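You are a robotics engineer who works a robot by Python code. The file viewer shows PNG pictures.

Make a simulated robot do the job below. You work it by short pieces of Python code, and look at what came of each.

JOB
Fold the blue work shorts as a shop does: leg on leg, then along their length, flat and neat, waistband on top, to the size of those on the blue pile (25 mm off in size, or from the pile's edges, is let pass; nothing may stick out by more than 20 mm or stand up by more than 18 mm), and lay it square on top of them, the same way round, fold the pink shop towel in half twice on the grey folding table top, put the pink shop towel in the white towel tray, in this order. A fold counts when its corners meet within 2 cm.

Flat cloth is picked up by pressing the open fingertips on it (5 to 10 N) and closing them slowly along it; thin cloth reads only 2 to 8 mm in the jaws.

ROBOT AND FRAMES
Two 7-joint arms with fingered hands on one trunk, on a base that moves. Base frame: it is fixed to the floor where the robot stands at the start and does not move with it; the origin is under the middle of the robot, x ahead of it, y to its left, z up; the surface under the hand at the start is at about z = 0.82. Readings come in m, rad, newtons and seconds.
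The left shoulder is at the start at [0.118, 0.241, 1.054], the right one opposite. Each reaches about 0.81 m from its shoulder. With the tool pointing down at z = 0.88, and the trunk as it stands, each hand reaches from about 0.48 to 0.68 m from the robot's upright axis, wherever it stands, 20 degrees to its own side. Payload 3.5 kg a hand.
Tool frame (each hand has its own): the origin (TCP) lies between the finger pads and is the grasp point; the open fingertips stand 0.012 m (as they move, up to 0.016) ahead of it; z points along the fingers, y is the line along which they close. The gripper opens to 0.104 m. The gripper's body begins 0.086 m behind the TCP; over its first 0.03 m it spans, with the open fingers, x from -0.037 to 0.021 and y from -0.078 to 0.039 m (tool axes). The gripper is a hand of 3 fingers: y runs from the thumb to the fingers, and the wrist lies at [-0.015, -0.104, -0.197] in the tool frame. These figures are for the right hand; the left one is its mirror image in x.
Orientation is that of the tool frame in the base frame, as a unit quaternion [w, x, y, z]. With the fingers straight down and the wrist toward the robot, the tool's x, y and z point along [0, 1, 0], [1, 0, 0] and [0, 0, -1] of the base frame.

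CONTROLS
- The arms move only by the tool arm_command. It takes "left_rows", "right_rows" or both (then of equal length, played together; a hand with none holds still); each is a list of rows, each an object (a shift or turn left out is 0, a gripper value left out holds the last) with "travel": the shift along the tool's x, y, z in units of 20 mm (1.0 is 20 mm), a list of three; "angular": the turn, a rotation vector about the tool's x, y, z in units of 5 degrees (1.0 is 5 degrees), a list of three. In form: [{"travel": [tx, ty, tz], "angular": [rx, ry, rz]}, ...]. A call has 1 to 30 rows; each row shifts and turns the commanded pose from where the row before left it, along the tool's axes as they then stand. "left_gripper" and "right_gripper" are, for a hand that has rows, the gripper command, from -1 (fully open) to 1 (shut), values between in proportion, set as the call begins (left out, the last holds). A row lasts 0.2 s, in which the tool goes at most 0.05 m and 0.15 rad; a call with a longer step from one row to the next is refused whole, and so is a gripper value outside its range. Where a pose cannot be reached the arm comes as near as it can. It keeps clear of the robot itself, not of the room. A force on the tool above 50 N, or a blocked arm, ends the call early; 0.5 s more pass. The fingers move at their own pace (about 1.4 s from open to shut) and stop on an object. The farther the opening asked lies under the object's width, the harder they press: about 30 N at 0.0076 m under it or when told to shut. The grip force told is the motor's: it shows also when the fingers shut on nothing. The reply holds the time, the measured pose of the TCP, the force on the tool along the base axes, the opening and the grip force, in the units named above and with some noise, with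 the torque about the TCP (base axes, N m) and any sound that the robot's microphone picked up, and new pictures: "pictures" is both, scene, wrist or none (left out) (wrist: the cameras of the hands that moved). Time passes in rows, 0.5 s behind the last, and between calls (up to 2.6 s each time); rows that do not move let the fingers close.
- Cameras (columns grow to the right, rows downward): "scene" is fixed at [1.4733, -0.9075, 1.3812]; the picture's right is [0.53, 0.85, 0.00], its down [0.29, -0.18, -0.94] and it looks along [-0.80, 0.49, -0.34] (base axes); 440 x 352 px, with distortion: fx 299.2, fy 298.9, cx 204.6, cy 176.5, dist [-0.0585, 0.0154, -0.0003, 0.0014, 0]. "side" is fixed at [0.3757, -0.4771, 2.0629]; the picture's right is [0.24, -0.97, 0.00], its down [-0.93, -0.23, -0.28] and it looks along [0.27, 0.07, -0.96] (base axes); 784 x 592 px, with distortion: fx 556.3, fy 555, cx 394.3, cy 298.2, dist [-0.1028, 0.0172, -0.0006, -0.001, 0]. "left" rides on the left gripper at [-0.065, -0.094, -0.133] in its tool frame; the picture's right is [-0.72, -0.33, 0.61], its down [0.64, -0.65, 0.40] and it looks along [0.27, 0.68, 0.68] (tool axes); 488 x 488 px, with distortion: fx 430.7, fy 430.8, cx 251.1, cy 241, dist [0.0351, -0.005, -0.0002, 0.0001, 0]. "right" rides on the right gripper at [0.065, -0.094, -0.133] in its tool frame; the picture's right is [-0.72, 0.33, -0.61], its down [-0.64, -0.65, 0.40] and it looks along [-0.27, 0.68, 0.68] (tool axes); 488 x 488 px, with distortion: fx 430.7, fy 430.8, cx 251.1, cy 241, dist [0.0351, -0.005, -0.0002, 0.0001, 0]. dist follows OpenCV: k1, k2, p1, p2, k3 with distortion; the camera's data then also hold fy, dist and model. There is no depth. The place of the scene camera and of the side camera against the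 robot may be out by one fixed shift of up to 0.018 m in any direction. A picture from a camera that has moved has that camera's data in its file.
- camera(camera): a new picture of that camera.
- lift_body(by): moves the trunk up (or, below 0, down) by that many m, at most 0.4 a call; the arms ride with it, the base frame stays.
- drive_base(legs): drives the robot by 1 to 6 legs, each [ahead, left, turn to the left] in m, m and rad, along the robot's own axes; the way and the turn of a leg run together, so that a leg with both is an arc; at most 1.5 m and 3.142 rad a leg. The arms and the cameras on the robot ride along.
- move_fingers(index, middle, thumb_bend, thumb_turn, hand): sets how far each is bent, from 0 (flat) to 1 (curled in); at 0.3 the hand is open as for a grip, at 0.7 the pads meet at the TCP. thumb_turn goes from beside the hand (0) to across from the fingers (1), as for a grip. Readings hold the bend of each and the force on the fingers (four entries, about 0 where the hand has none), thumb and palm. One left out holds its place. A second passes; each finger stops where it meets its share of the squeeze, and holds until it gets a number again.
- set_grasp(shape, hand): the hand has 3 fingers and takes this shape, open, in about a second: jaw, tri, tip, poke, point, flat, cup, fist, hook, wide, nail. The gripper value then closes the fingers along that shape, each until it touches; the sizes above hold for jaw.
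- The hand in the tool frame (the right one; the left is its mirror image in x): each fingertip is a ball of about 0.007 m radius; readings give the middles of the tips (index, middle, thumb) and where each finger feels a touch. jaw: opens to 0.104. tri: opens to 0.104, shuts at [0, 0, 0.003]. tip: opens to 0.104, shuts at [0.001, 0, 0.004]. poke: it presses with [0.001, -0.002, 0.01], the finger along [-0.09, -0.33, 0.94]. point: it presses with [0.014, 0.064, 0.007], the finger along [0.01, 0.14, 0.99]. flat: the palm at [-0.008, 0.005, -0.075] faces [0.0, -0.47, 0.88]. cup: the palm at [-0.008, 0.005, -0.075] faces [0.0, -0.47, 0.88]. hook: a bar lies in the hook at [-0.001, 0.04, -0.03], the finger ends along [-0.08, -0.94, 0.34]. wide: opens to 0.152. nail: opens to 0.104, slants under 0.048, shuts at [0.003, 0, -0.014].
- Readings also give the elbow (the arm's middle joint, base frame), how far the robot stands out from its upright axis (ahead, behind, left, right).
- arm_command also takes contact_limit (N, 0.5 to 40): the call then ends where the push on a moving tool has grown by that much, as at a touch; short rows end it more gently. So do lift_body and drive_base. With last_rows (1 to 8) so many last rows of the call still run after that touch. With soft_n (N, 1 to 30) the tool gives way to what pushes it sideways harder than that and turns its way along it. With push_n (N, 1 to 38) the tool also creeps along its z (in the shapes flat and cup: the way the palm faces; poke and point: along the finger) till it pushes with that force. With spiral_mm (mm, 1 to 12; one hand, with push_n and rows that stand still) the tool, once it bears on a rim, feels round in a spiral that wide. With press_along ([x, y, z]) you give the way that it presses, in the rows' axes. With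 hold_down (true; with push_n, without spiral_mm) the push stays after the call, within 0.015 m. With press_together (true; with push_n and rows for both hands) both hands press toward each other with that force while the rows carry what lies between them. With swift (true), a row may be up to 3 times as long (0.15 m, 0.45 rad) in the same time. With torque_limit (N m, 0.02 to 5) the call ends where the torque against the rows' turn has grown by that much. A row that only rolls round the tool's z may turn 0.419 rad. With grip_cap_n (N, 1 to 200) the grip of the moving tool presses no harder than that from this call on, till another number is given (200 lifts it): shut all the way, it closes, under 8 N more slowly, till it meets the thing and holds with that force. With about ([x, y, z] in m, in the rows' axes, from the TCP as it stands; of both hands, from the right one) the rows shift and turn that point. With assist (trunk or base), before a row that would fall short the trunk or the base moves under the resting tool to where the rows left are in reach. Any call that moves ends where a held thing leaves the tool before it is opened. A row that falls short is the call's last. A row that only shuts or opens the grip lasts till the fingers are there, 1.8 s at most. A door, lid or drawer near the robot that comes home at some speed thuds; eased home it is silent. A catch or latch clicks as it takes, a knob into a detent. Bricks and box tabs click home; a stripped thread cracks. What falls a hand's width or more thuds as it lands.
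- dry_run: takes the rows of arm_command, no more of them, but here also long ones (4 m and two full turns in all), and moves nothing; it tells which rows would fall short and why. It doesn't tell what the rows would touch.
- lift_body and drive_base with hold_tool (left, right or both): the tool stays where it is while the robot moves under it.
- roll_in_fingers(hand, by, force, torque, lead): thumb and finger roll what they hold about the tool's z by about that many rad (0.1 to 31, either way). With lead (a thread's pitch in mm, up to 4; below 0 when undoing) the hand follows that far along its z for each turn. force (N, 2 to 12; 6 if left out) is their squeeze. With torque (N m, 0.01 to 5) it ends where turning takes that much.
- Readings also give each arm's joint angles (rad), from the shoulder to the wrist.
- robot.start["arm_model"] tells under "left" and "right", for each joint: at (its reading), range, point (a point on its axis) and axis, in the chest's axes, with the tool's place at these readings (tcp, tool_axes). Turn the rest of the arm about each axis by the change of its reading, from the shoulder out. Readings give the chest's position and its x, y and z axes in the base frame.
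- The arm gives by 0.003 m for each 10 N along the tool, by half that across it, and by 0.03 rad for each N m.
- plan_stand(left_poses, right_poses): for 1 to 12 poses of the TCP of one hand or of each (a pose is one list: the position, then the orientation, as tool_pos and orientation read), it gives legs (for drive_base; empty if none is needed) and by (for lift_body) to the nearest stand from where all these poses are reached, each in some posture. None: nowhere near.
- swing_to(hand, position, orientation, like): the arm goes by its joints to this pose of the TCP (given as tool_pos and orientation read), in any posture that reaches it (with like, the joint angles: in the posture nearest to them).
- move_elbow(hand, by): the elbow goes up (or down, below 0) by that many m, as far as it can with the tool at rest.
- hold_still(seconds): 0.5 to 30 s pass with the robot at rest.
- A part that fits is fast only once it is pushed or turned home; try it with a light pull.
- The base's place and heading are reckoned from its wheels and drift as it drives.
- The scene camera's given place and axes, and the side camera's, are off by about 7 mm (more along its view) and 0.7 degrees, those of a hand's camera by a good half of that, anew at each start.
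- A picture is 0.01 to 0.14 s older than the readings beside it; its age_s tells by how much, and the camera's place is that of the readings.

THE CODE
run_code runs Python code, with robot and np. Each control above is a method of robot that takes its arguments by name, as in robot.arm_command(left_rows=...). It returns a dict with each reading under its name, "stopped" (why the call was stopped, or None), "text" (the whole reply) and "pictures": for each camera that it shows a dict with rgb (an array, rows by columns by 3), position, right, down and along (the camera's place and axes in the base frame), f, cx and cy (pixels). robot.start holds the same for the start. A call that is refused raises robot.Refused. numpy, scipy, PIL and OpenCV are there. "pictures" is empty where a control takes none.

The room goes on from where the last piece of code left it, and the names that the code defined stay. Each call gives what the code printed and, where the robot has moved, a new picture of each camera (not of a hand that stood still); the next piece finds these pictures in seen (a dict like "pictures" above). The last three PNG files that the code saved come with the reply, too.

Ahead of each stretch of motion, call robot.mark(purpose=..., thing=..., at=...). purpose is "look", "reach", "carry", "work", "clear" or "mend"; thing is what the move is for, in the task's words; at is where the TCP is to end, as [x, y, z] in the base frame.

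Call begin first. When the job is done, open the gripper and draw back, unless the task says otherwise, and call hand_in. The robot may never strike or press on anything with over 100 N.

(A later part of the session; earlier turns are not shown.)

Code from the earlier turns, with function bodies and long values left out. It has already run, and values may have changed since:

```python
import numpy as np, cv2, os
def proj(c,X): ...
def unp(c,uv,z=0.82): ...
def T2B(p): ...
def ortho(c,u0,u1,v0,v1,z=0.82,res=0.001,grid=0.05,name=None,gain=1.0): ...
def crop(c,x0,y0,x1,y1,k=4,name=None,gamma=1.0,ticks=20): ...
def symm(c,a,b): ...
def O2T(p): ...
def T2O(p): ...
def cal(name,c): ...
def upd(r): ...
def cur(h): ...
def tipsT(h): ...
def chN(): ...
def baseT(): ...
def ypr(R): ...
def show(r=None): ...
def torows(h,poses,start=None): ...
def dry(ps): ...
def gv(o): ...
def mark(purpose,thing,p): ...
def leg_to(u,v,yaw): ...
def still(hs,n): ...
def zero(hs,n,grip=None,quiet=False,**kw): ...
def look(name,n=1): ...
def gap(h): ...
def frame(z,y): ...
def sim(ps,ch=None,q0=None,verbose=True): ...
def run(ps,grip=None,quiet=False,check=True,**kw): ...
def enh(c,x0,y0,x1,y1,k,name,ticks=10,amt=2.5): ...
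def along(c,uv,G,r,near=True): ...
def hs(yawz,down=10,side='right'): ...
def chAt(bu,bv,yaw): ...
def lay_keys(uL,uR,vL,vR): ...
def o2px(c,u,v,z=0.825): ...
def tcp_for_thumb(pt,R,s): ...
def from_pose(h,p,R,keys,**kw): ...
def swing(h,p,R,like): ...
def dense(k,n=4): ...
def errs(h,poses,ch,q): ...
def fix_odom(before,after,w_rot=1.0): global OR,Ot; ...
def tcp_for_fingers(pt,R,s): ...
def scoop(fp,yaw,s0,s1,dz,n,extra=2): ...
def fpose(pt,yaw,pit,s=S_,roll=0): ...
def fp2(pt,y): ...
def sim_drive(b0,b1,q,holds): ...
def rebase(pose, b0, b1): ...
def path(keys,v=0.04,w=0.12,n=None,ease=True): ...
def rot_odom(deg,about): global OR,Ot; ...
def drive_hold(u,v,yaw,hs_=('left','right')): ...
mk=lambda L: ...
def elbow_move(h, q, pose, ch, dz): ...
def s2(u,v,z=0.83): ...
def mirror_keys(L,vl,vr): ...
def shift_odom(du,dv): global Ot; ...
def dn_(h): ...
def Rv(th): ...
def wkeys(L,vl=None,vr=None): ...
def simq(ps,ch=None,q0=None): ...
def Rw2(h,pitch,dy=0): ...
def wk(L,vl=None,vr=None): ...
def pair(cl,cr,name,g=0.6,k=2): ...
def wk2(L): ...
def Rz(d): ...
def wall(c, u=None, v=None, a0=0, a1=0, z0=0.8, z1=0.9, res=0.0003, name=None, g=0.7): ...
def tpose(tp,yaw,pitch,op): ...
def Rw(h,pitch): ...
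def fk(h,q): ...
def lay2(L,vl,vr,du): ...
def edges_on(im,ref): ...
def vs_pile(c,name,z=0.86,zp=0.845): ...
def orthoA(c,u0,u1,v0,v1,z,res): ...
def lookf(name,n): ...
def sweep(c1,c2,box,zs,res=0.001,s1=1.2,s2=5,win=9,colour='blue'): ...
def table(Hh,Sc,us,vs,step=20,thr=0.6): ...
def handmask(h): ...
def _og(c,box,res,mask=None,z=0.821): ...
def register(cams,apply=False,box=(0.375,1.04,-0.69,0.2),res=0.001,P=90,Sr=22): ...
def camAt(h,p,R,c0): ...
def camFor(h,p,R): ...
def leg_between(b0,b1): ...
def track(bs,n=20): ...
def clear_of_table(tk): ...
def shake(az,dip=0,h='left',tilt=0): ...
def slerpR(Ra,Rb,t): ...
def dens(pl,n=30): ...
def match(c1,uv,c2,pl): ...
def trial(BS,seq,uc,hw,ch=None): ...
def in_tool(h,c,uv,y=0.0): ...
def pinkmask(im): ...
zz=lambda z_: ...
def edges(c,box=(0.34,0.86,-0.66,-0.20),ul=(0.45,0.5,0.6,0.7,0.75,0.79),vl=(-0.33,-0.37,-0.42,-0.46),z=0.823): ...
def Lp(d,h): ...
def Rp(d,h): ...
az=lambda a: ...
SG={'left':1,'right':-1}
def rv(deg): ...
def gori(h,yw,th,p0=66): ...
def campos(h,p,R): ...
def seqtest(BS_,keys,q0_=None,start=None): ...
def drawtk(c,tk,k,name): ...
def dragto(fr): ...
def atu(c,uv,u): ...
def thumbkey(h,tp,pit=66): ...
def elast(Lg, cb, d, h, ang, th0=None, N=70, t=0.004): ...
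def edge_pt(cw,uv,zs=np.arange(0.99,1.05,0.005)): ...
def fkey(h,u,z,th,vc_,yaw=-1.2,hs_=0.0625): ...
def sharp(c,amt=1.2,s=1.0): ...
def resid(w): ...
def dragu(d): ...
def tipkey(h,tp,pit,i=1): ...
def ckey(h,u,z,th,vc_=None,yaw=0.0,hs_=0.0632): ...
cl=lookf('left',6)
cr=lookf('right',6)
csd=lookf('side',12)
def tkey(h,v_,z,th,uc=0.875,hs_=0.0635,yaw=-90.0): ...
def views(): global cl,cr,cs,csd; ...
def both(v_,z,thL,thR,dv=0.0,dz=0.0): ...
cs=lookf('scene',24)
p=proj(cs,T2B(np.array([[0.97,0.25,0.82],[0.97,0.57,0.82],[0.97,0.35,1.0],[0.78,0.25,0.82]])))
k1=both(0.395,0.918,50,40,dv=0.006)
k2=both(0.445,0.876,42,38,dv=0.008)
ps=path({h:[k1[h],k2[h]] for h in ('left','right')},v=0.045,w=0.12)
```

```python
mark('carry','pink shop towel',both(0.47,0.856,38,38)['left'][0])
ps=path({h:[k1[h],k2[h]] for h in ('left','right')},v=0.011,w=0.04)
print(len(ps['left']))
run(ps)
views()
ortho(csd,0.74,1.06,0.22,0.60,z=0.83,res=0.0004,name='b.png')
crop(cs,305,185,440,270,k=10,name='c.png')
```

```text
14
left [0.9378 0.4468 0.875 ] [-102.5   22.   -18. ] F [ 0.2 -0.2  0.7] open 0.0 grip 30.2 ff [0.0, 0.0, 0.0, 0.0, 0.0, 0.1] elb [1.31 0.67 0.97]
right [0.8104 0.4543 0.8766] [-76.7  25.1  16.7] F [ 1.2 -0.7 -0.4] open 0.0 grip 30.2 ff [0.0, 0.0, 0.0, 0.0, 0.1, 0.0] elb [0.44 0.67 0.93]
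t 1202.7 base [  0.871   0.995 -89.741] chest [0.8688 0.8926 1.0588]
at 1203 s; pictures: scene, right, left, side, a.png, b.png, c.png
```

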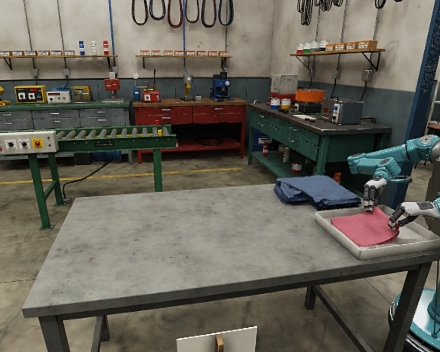

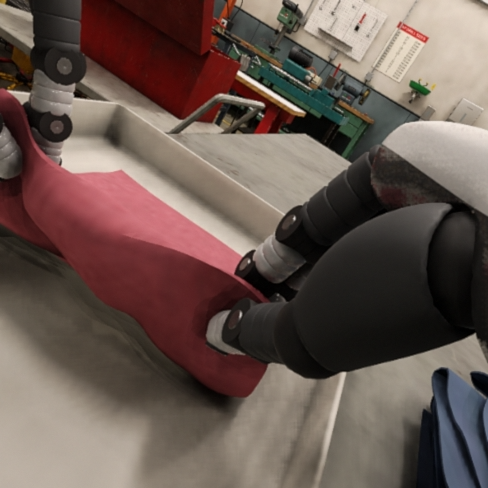

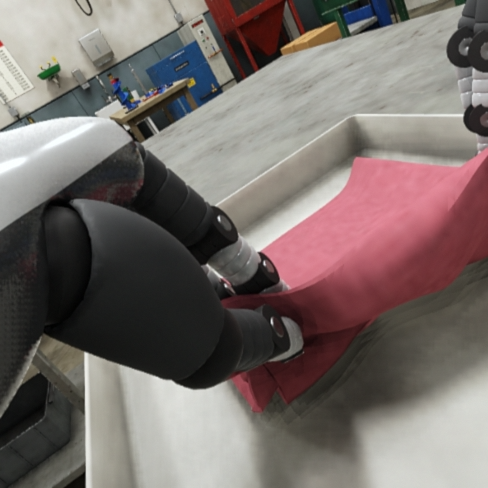

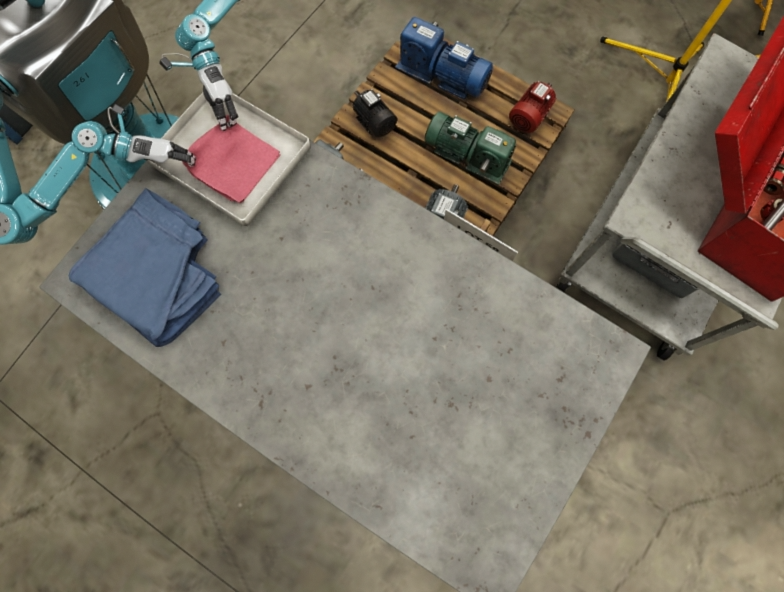

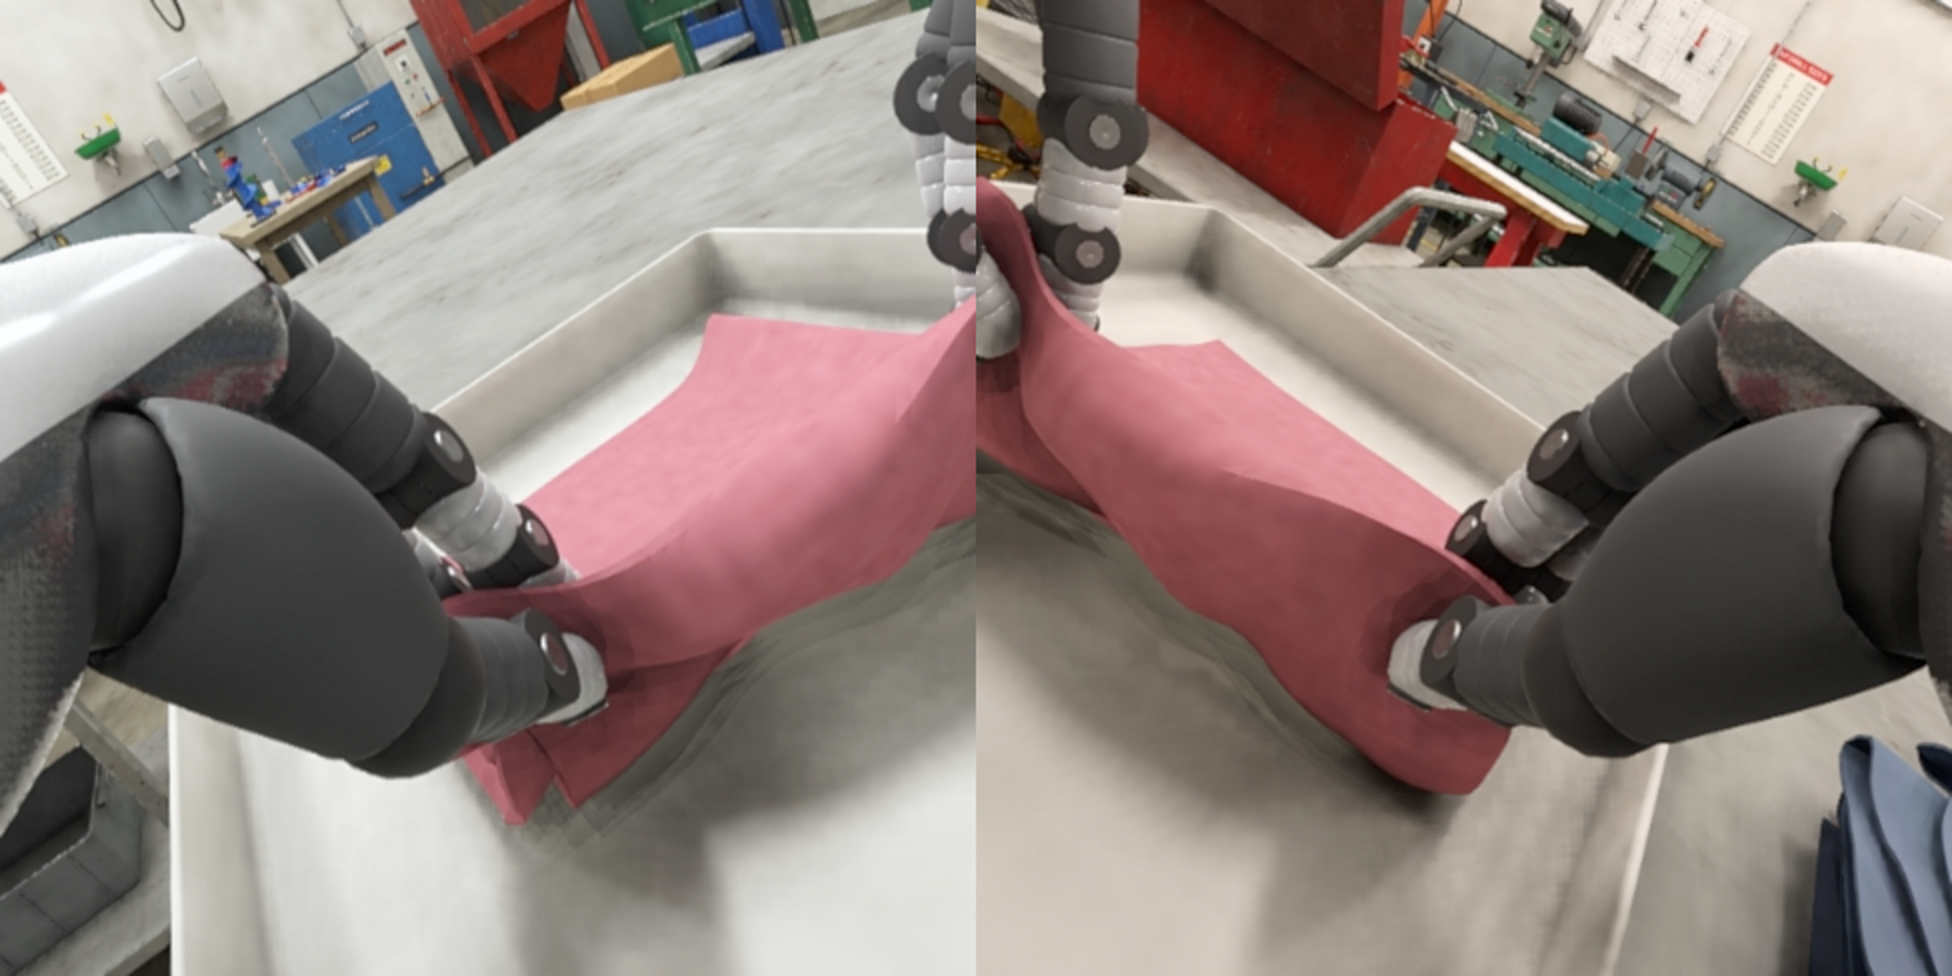

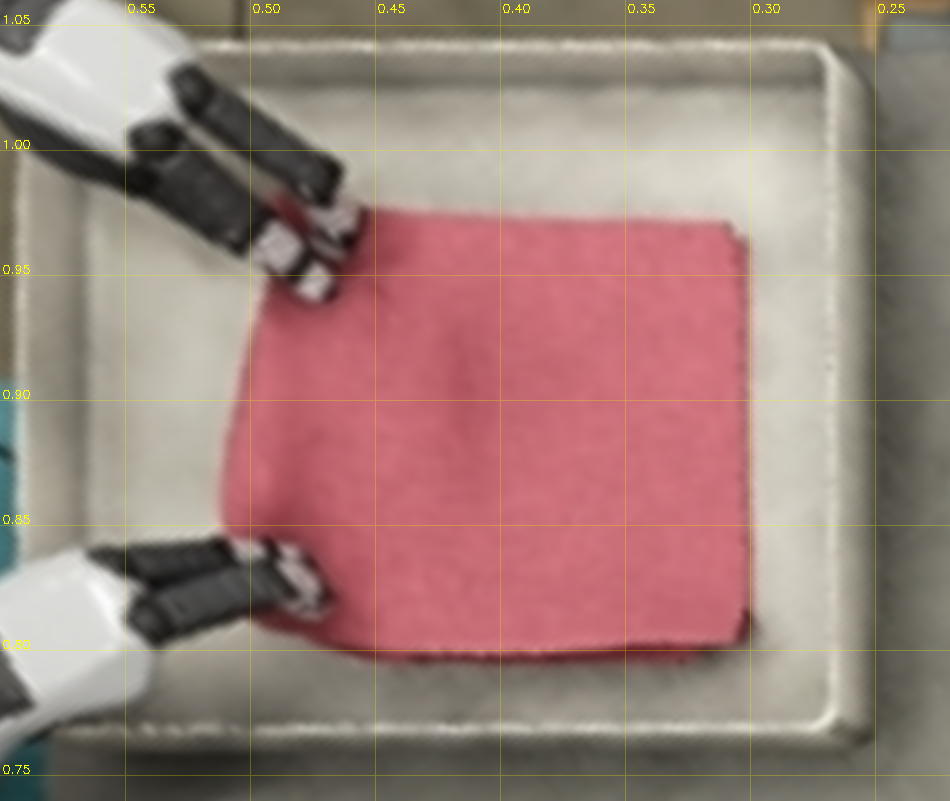

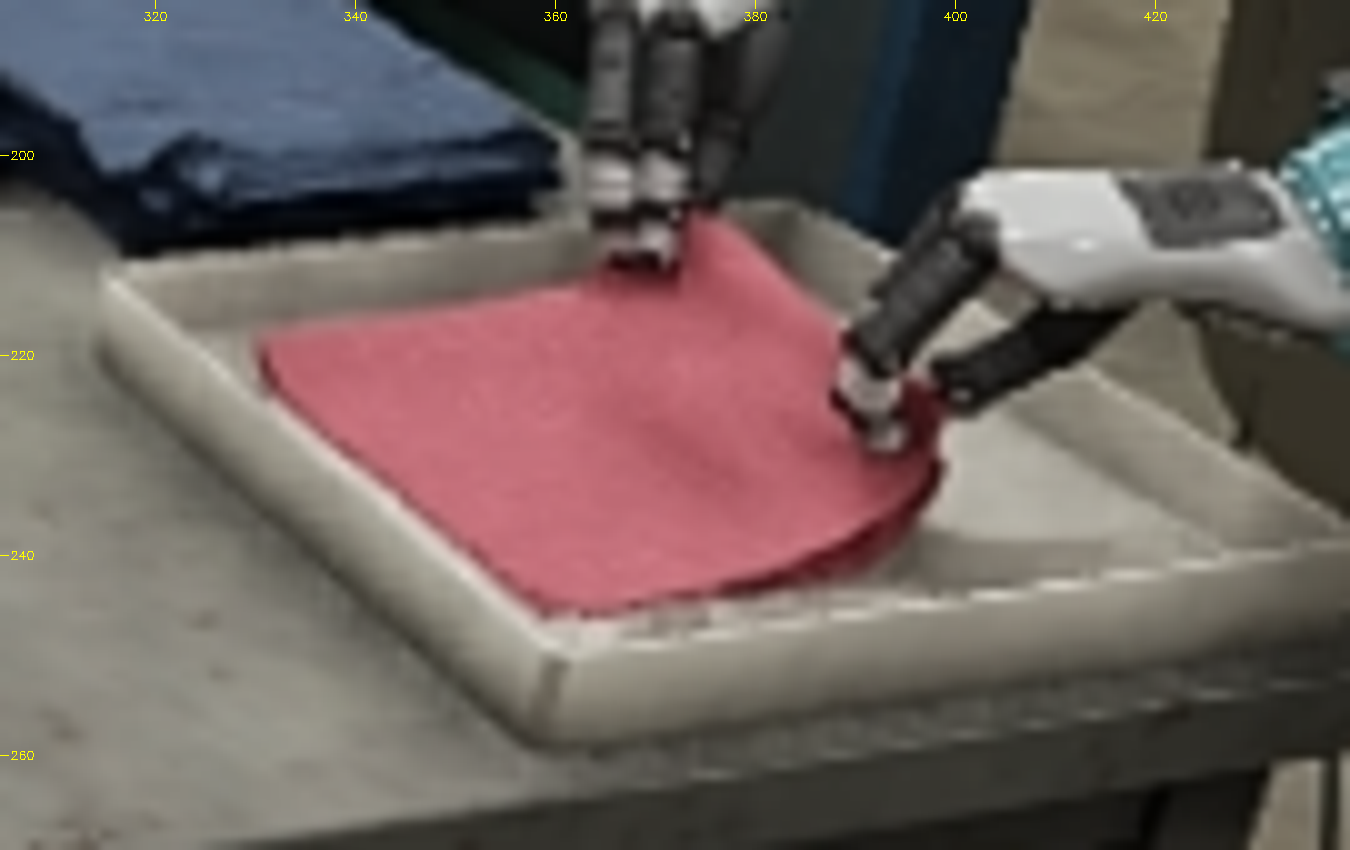

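```python
csd=lookf('side',25)
c2=sharp(csd,1.2,1.0)
ortho(c2,0.77,1.01,0.27,0.40,z=0.832,res=0.00022,grid=0.02,name='a.png')
crop(cl,300,110,488,240,k=8,name='b.png',gamma=0.9)
crop(cr,30,110,260,270,k=7,name='c.png',gamma=0.9)
```

```text
at 1203 s; pictures: a.png, b.png, c.png
```

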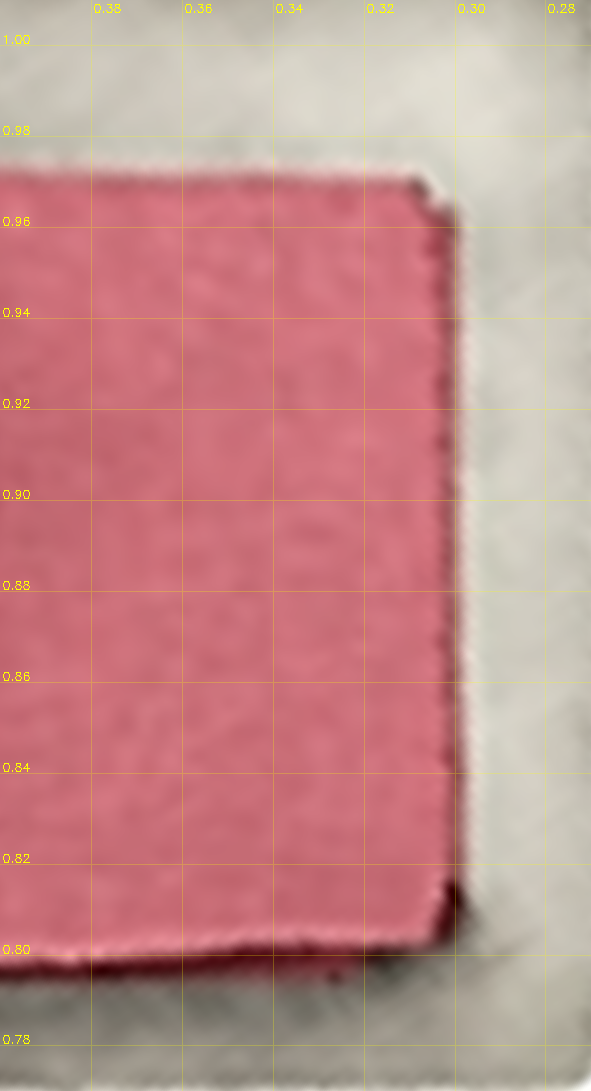

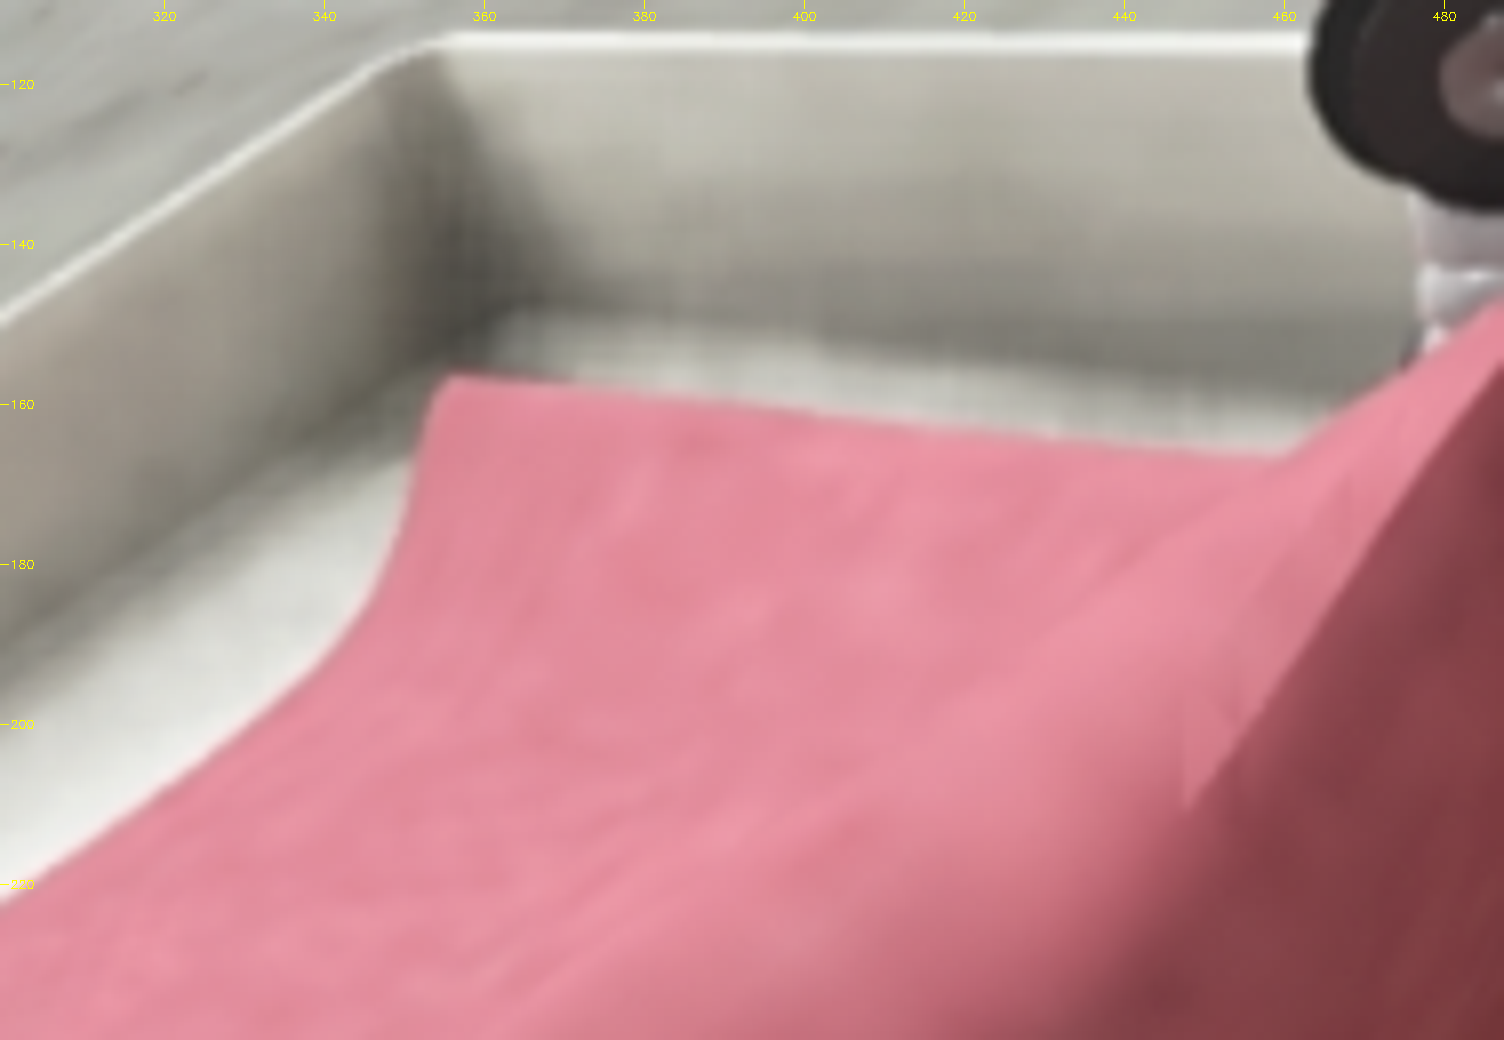

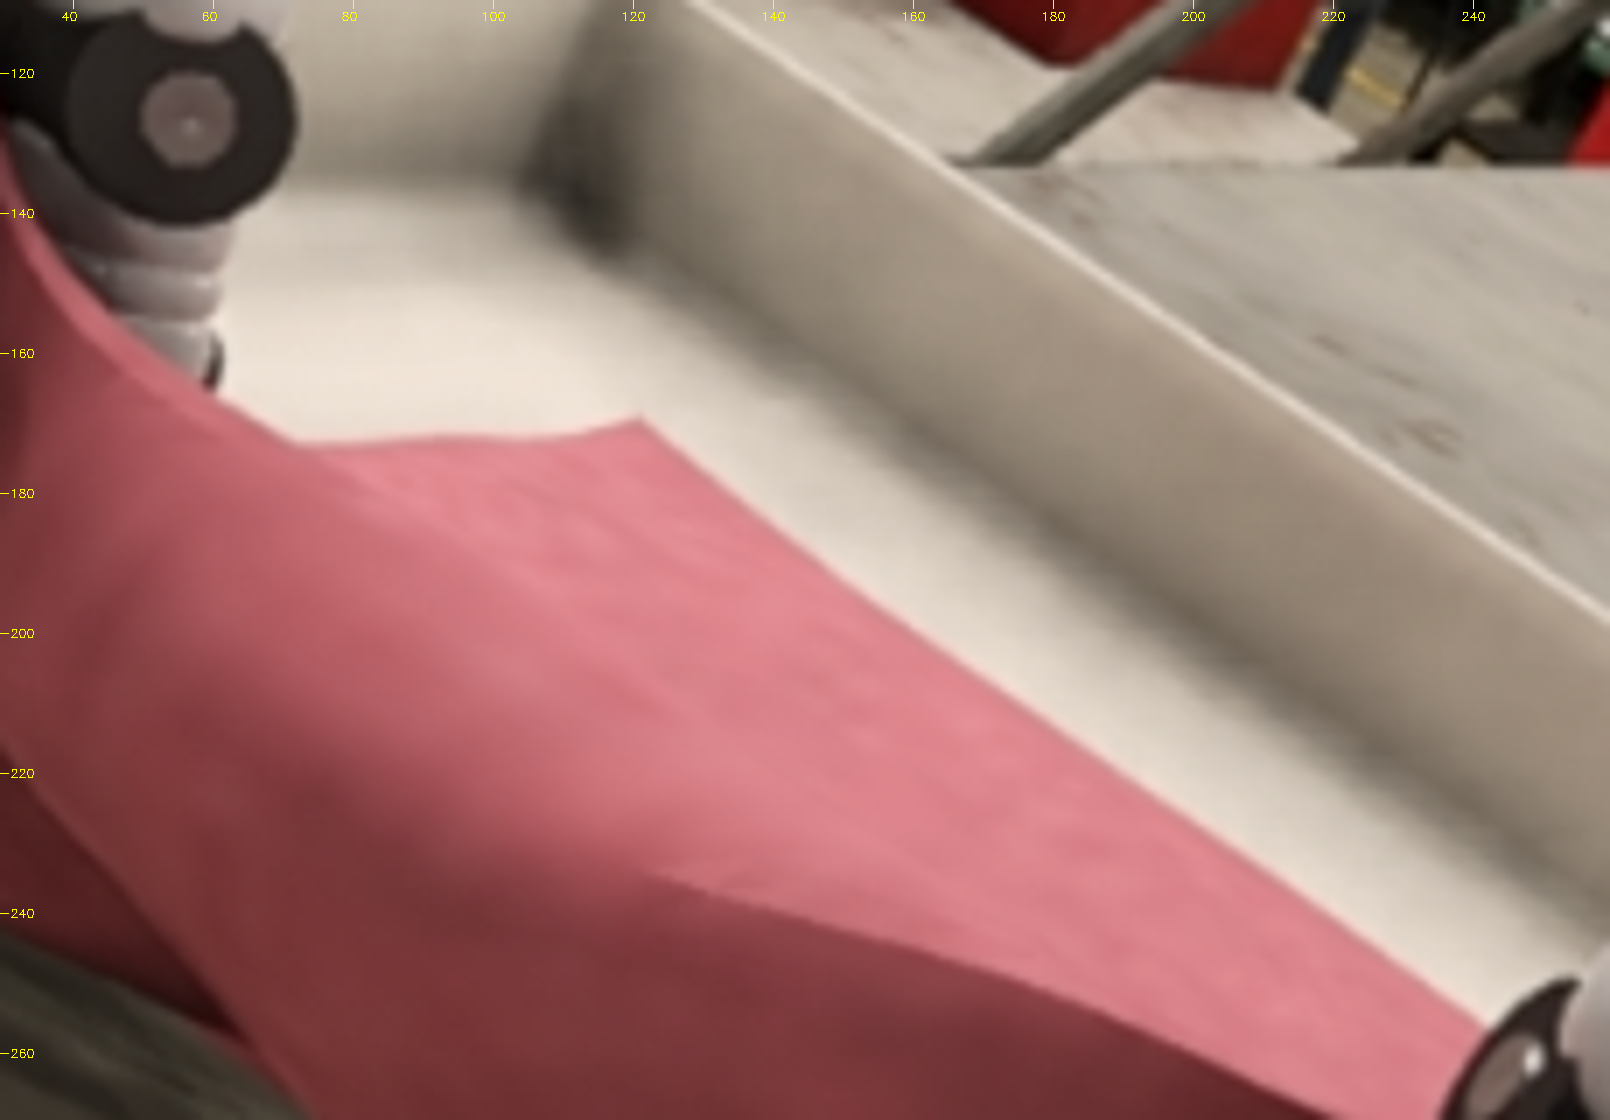

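```python
csd=lookf('side',40); cs=lookf('scene',40)
p=proj(csd,np.array([[0.80,0.31,0.83]]))[0]; print(p)
x_,y_=int(p[0]),int(p[1])
crop(sharp(csd,1.0,1.0),x_-25,y_-22,x_+25,y_+15,k=24,name='a.png',gamma=0.6,ticks=5)
p=proj(cs,np.array([[0.80,0.31,0.83]]))[0]; print(p)
x_,y_=int(p[0]),int(p[1])
crop(sharp(cs,1.0,1.0),x_-15,y_-18,x_+45,y_+32,k=20,name='b.png',gamma=0.7,ticks=5)
for z_ in (0.83,0.835,0.84,0.845,0.85,0.855):
    print(z_, unp(cl,np.array([[355.0,156.5]]),z_).round(4), unp(cr,np.array([[121.0,169.0]]),z_).round(4))
```

```text
[236.702  202.1385]
[331.9175 220.9338]
0.83 [[0.7847 0.2676 0.83  ]] [[0.9733 0.3069 0.83  ]]
0.835 [[0.7907 0.2791 0.835 ]] [[0.9669 0.3181 0.835 ]]
0.84 [[0.7967 0.2905 0.84  ]] [[0.9606 0.3292 0.84  ]]
0.845 [[0.8027 0.302  0.845 ]] [[0.9542 0.3403 0.845 ]]
0.85 [[0.8087 0.3134 0.85  ]] [[0.9479 0.3515 0.85  ]]
0.855 [[0.8148 0.3248 0.855 ]] [[0.9415 0.3626 0.855 ]]
at 1203 s; pictures: a.png, b.png
```

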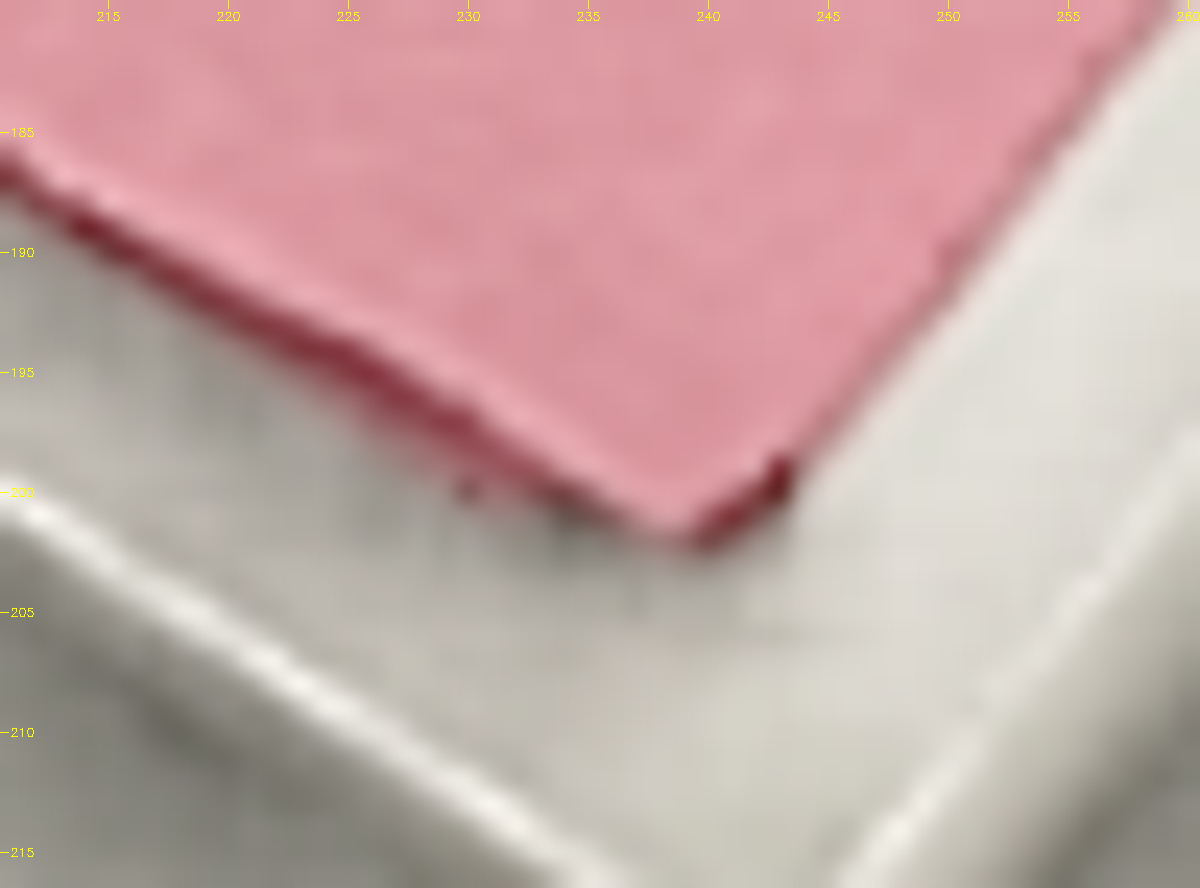

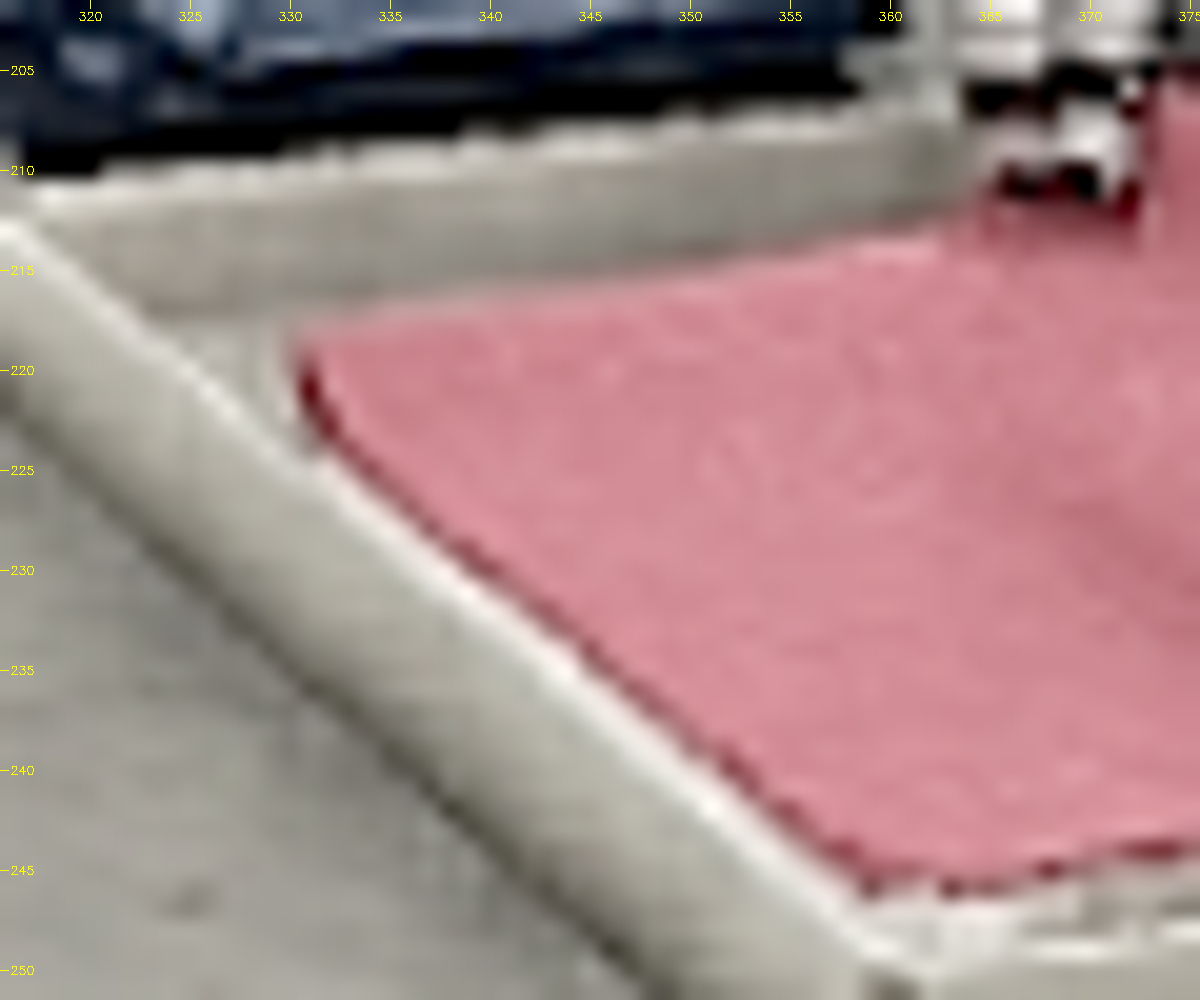

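```python
k3=both(0.455,0.861,36,34,dv=0.014)
for h in ('left','right'):
    p,R=k3[h]; print(h,p.round(4),'cam',(p+R@np.array([-SG[h]*0.065,-0.094,-0.133])).round(3))
mark('carry','pink shop towel',k3['left'][0])
ps=path({h:[k3[h]] for h in ('left','right')},v=0.005,w=0.03)
print(len(ps['left']))
run(ps)
views()
csd=lookf('side',25)
ortho(sharp(csd,1.0,1.0),0.76,1.02,0.26,0.54,z=0.832,res=0.00025,grid=0.02,name='b.png')
crop(cs,305,185,440,270,k=10,name='c.png')
```

```text
left [0.9385 0.455  0.861 ] cam [0.948 0.608 0.947]
right [0.812 0.469 0.861] cam [0.803 0.625 0.941]
6
left [0.9413 0.4549 0.8608] [-103.    27.5  -16. ] F [-0.5 -0.2  0.3] open 0.0 grip 29.9 ff [0.0, 0.1, 0.0, 0.1, 0.0, 0.0] elb [1.32 0.68 0.96]
right [0.8136 0.4695 0.8604] [-77.2  29.8  15.9] F [ 0.8 -0.6 -1.1] open 0.0 grip 29.6 ff [0.1, 0.0, 0.0, 0.1, 0.0, 0.0] elb [0.44 0.69 0.91]
t 1204.1 base [  0.871   0.995 -89.741] chest [0.8703 0.8923 1.057 ]
at 1204 s; pictures: scene, right, left, side, a.png, b.png, c.png
```

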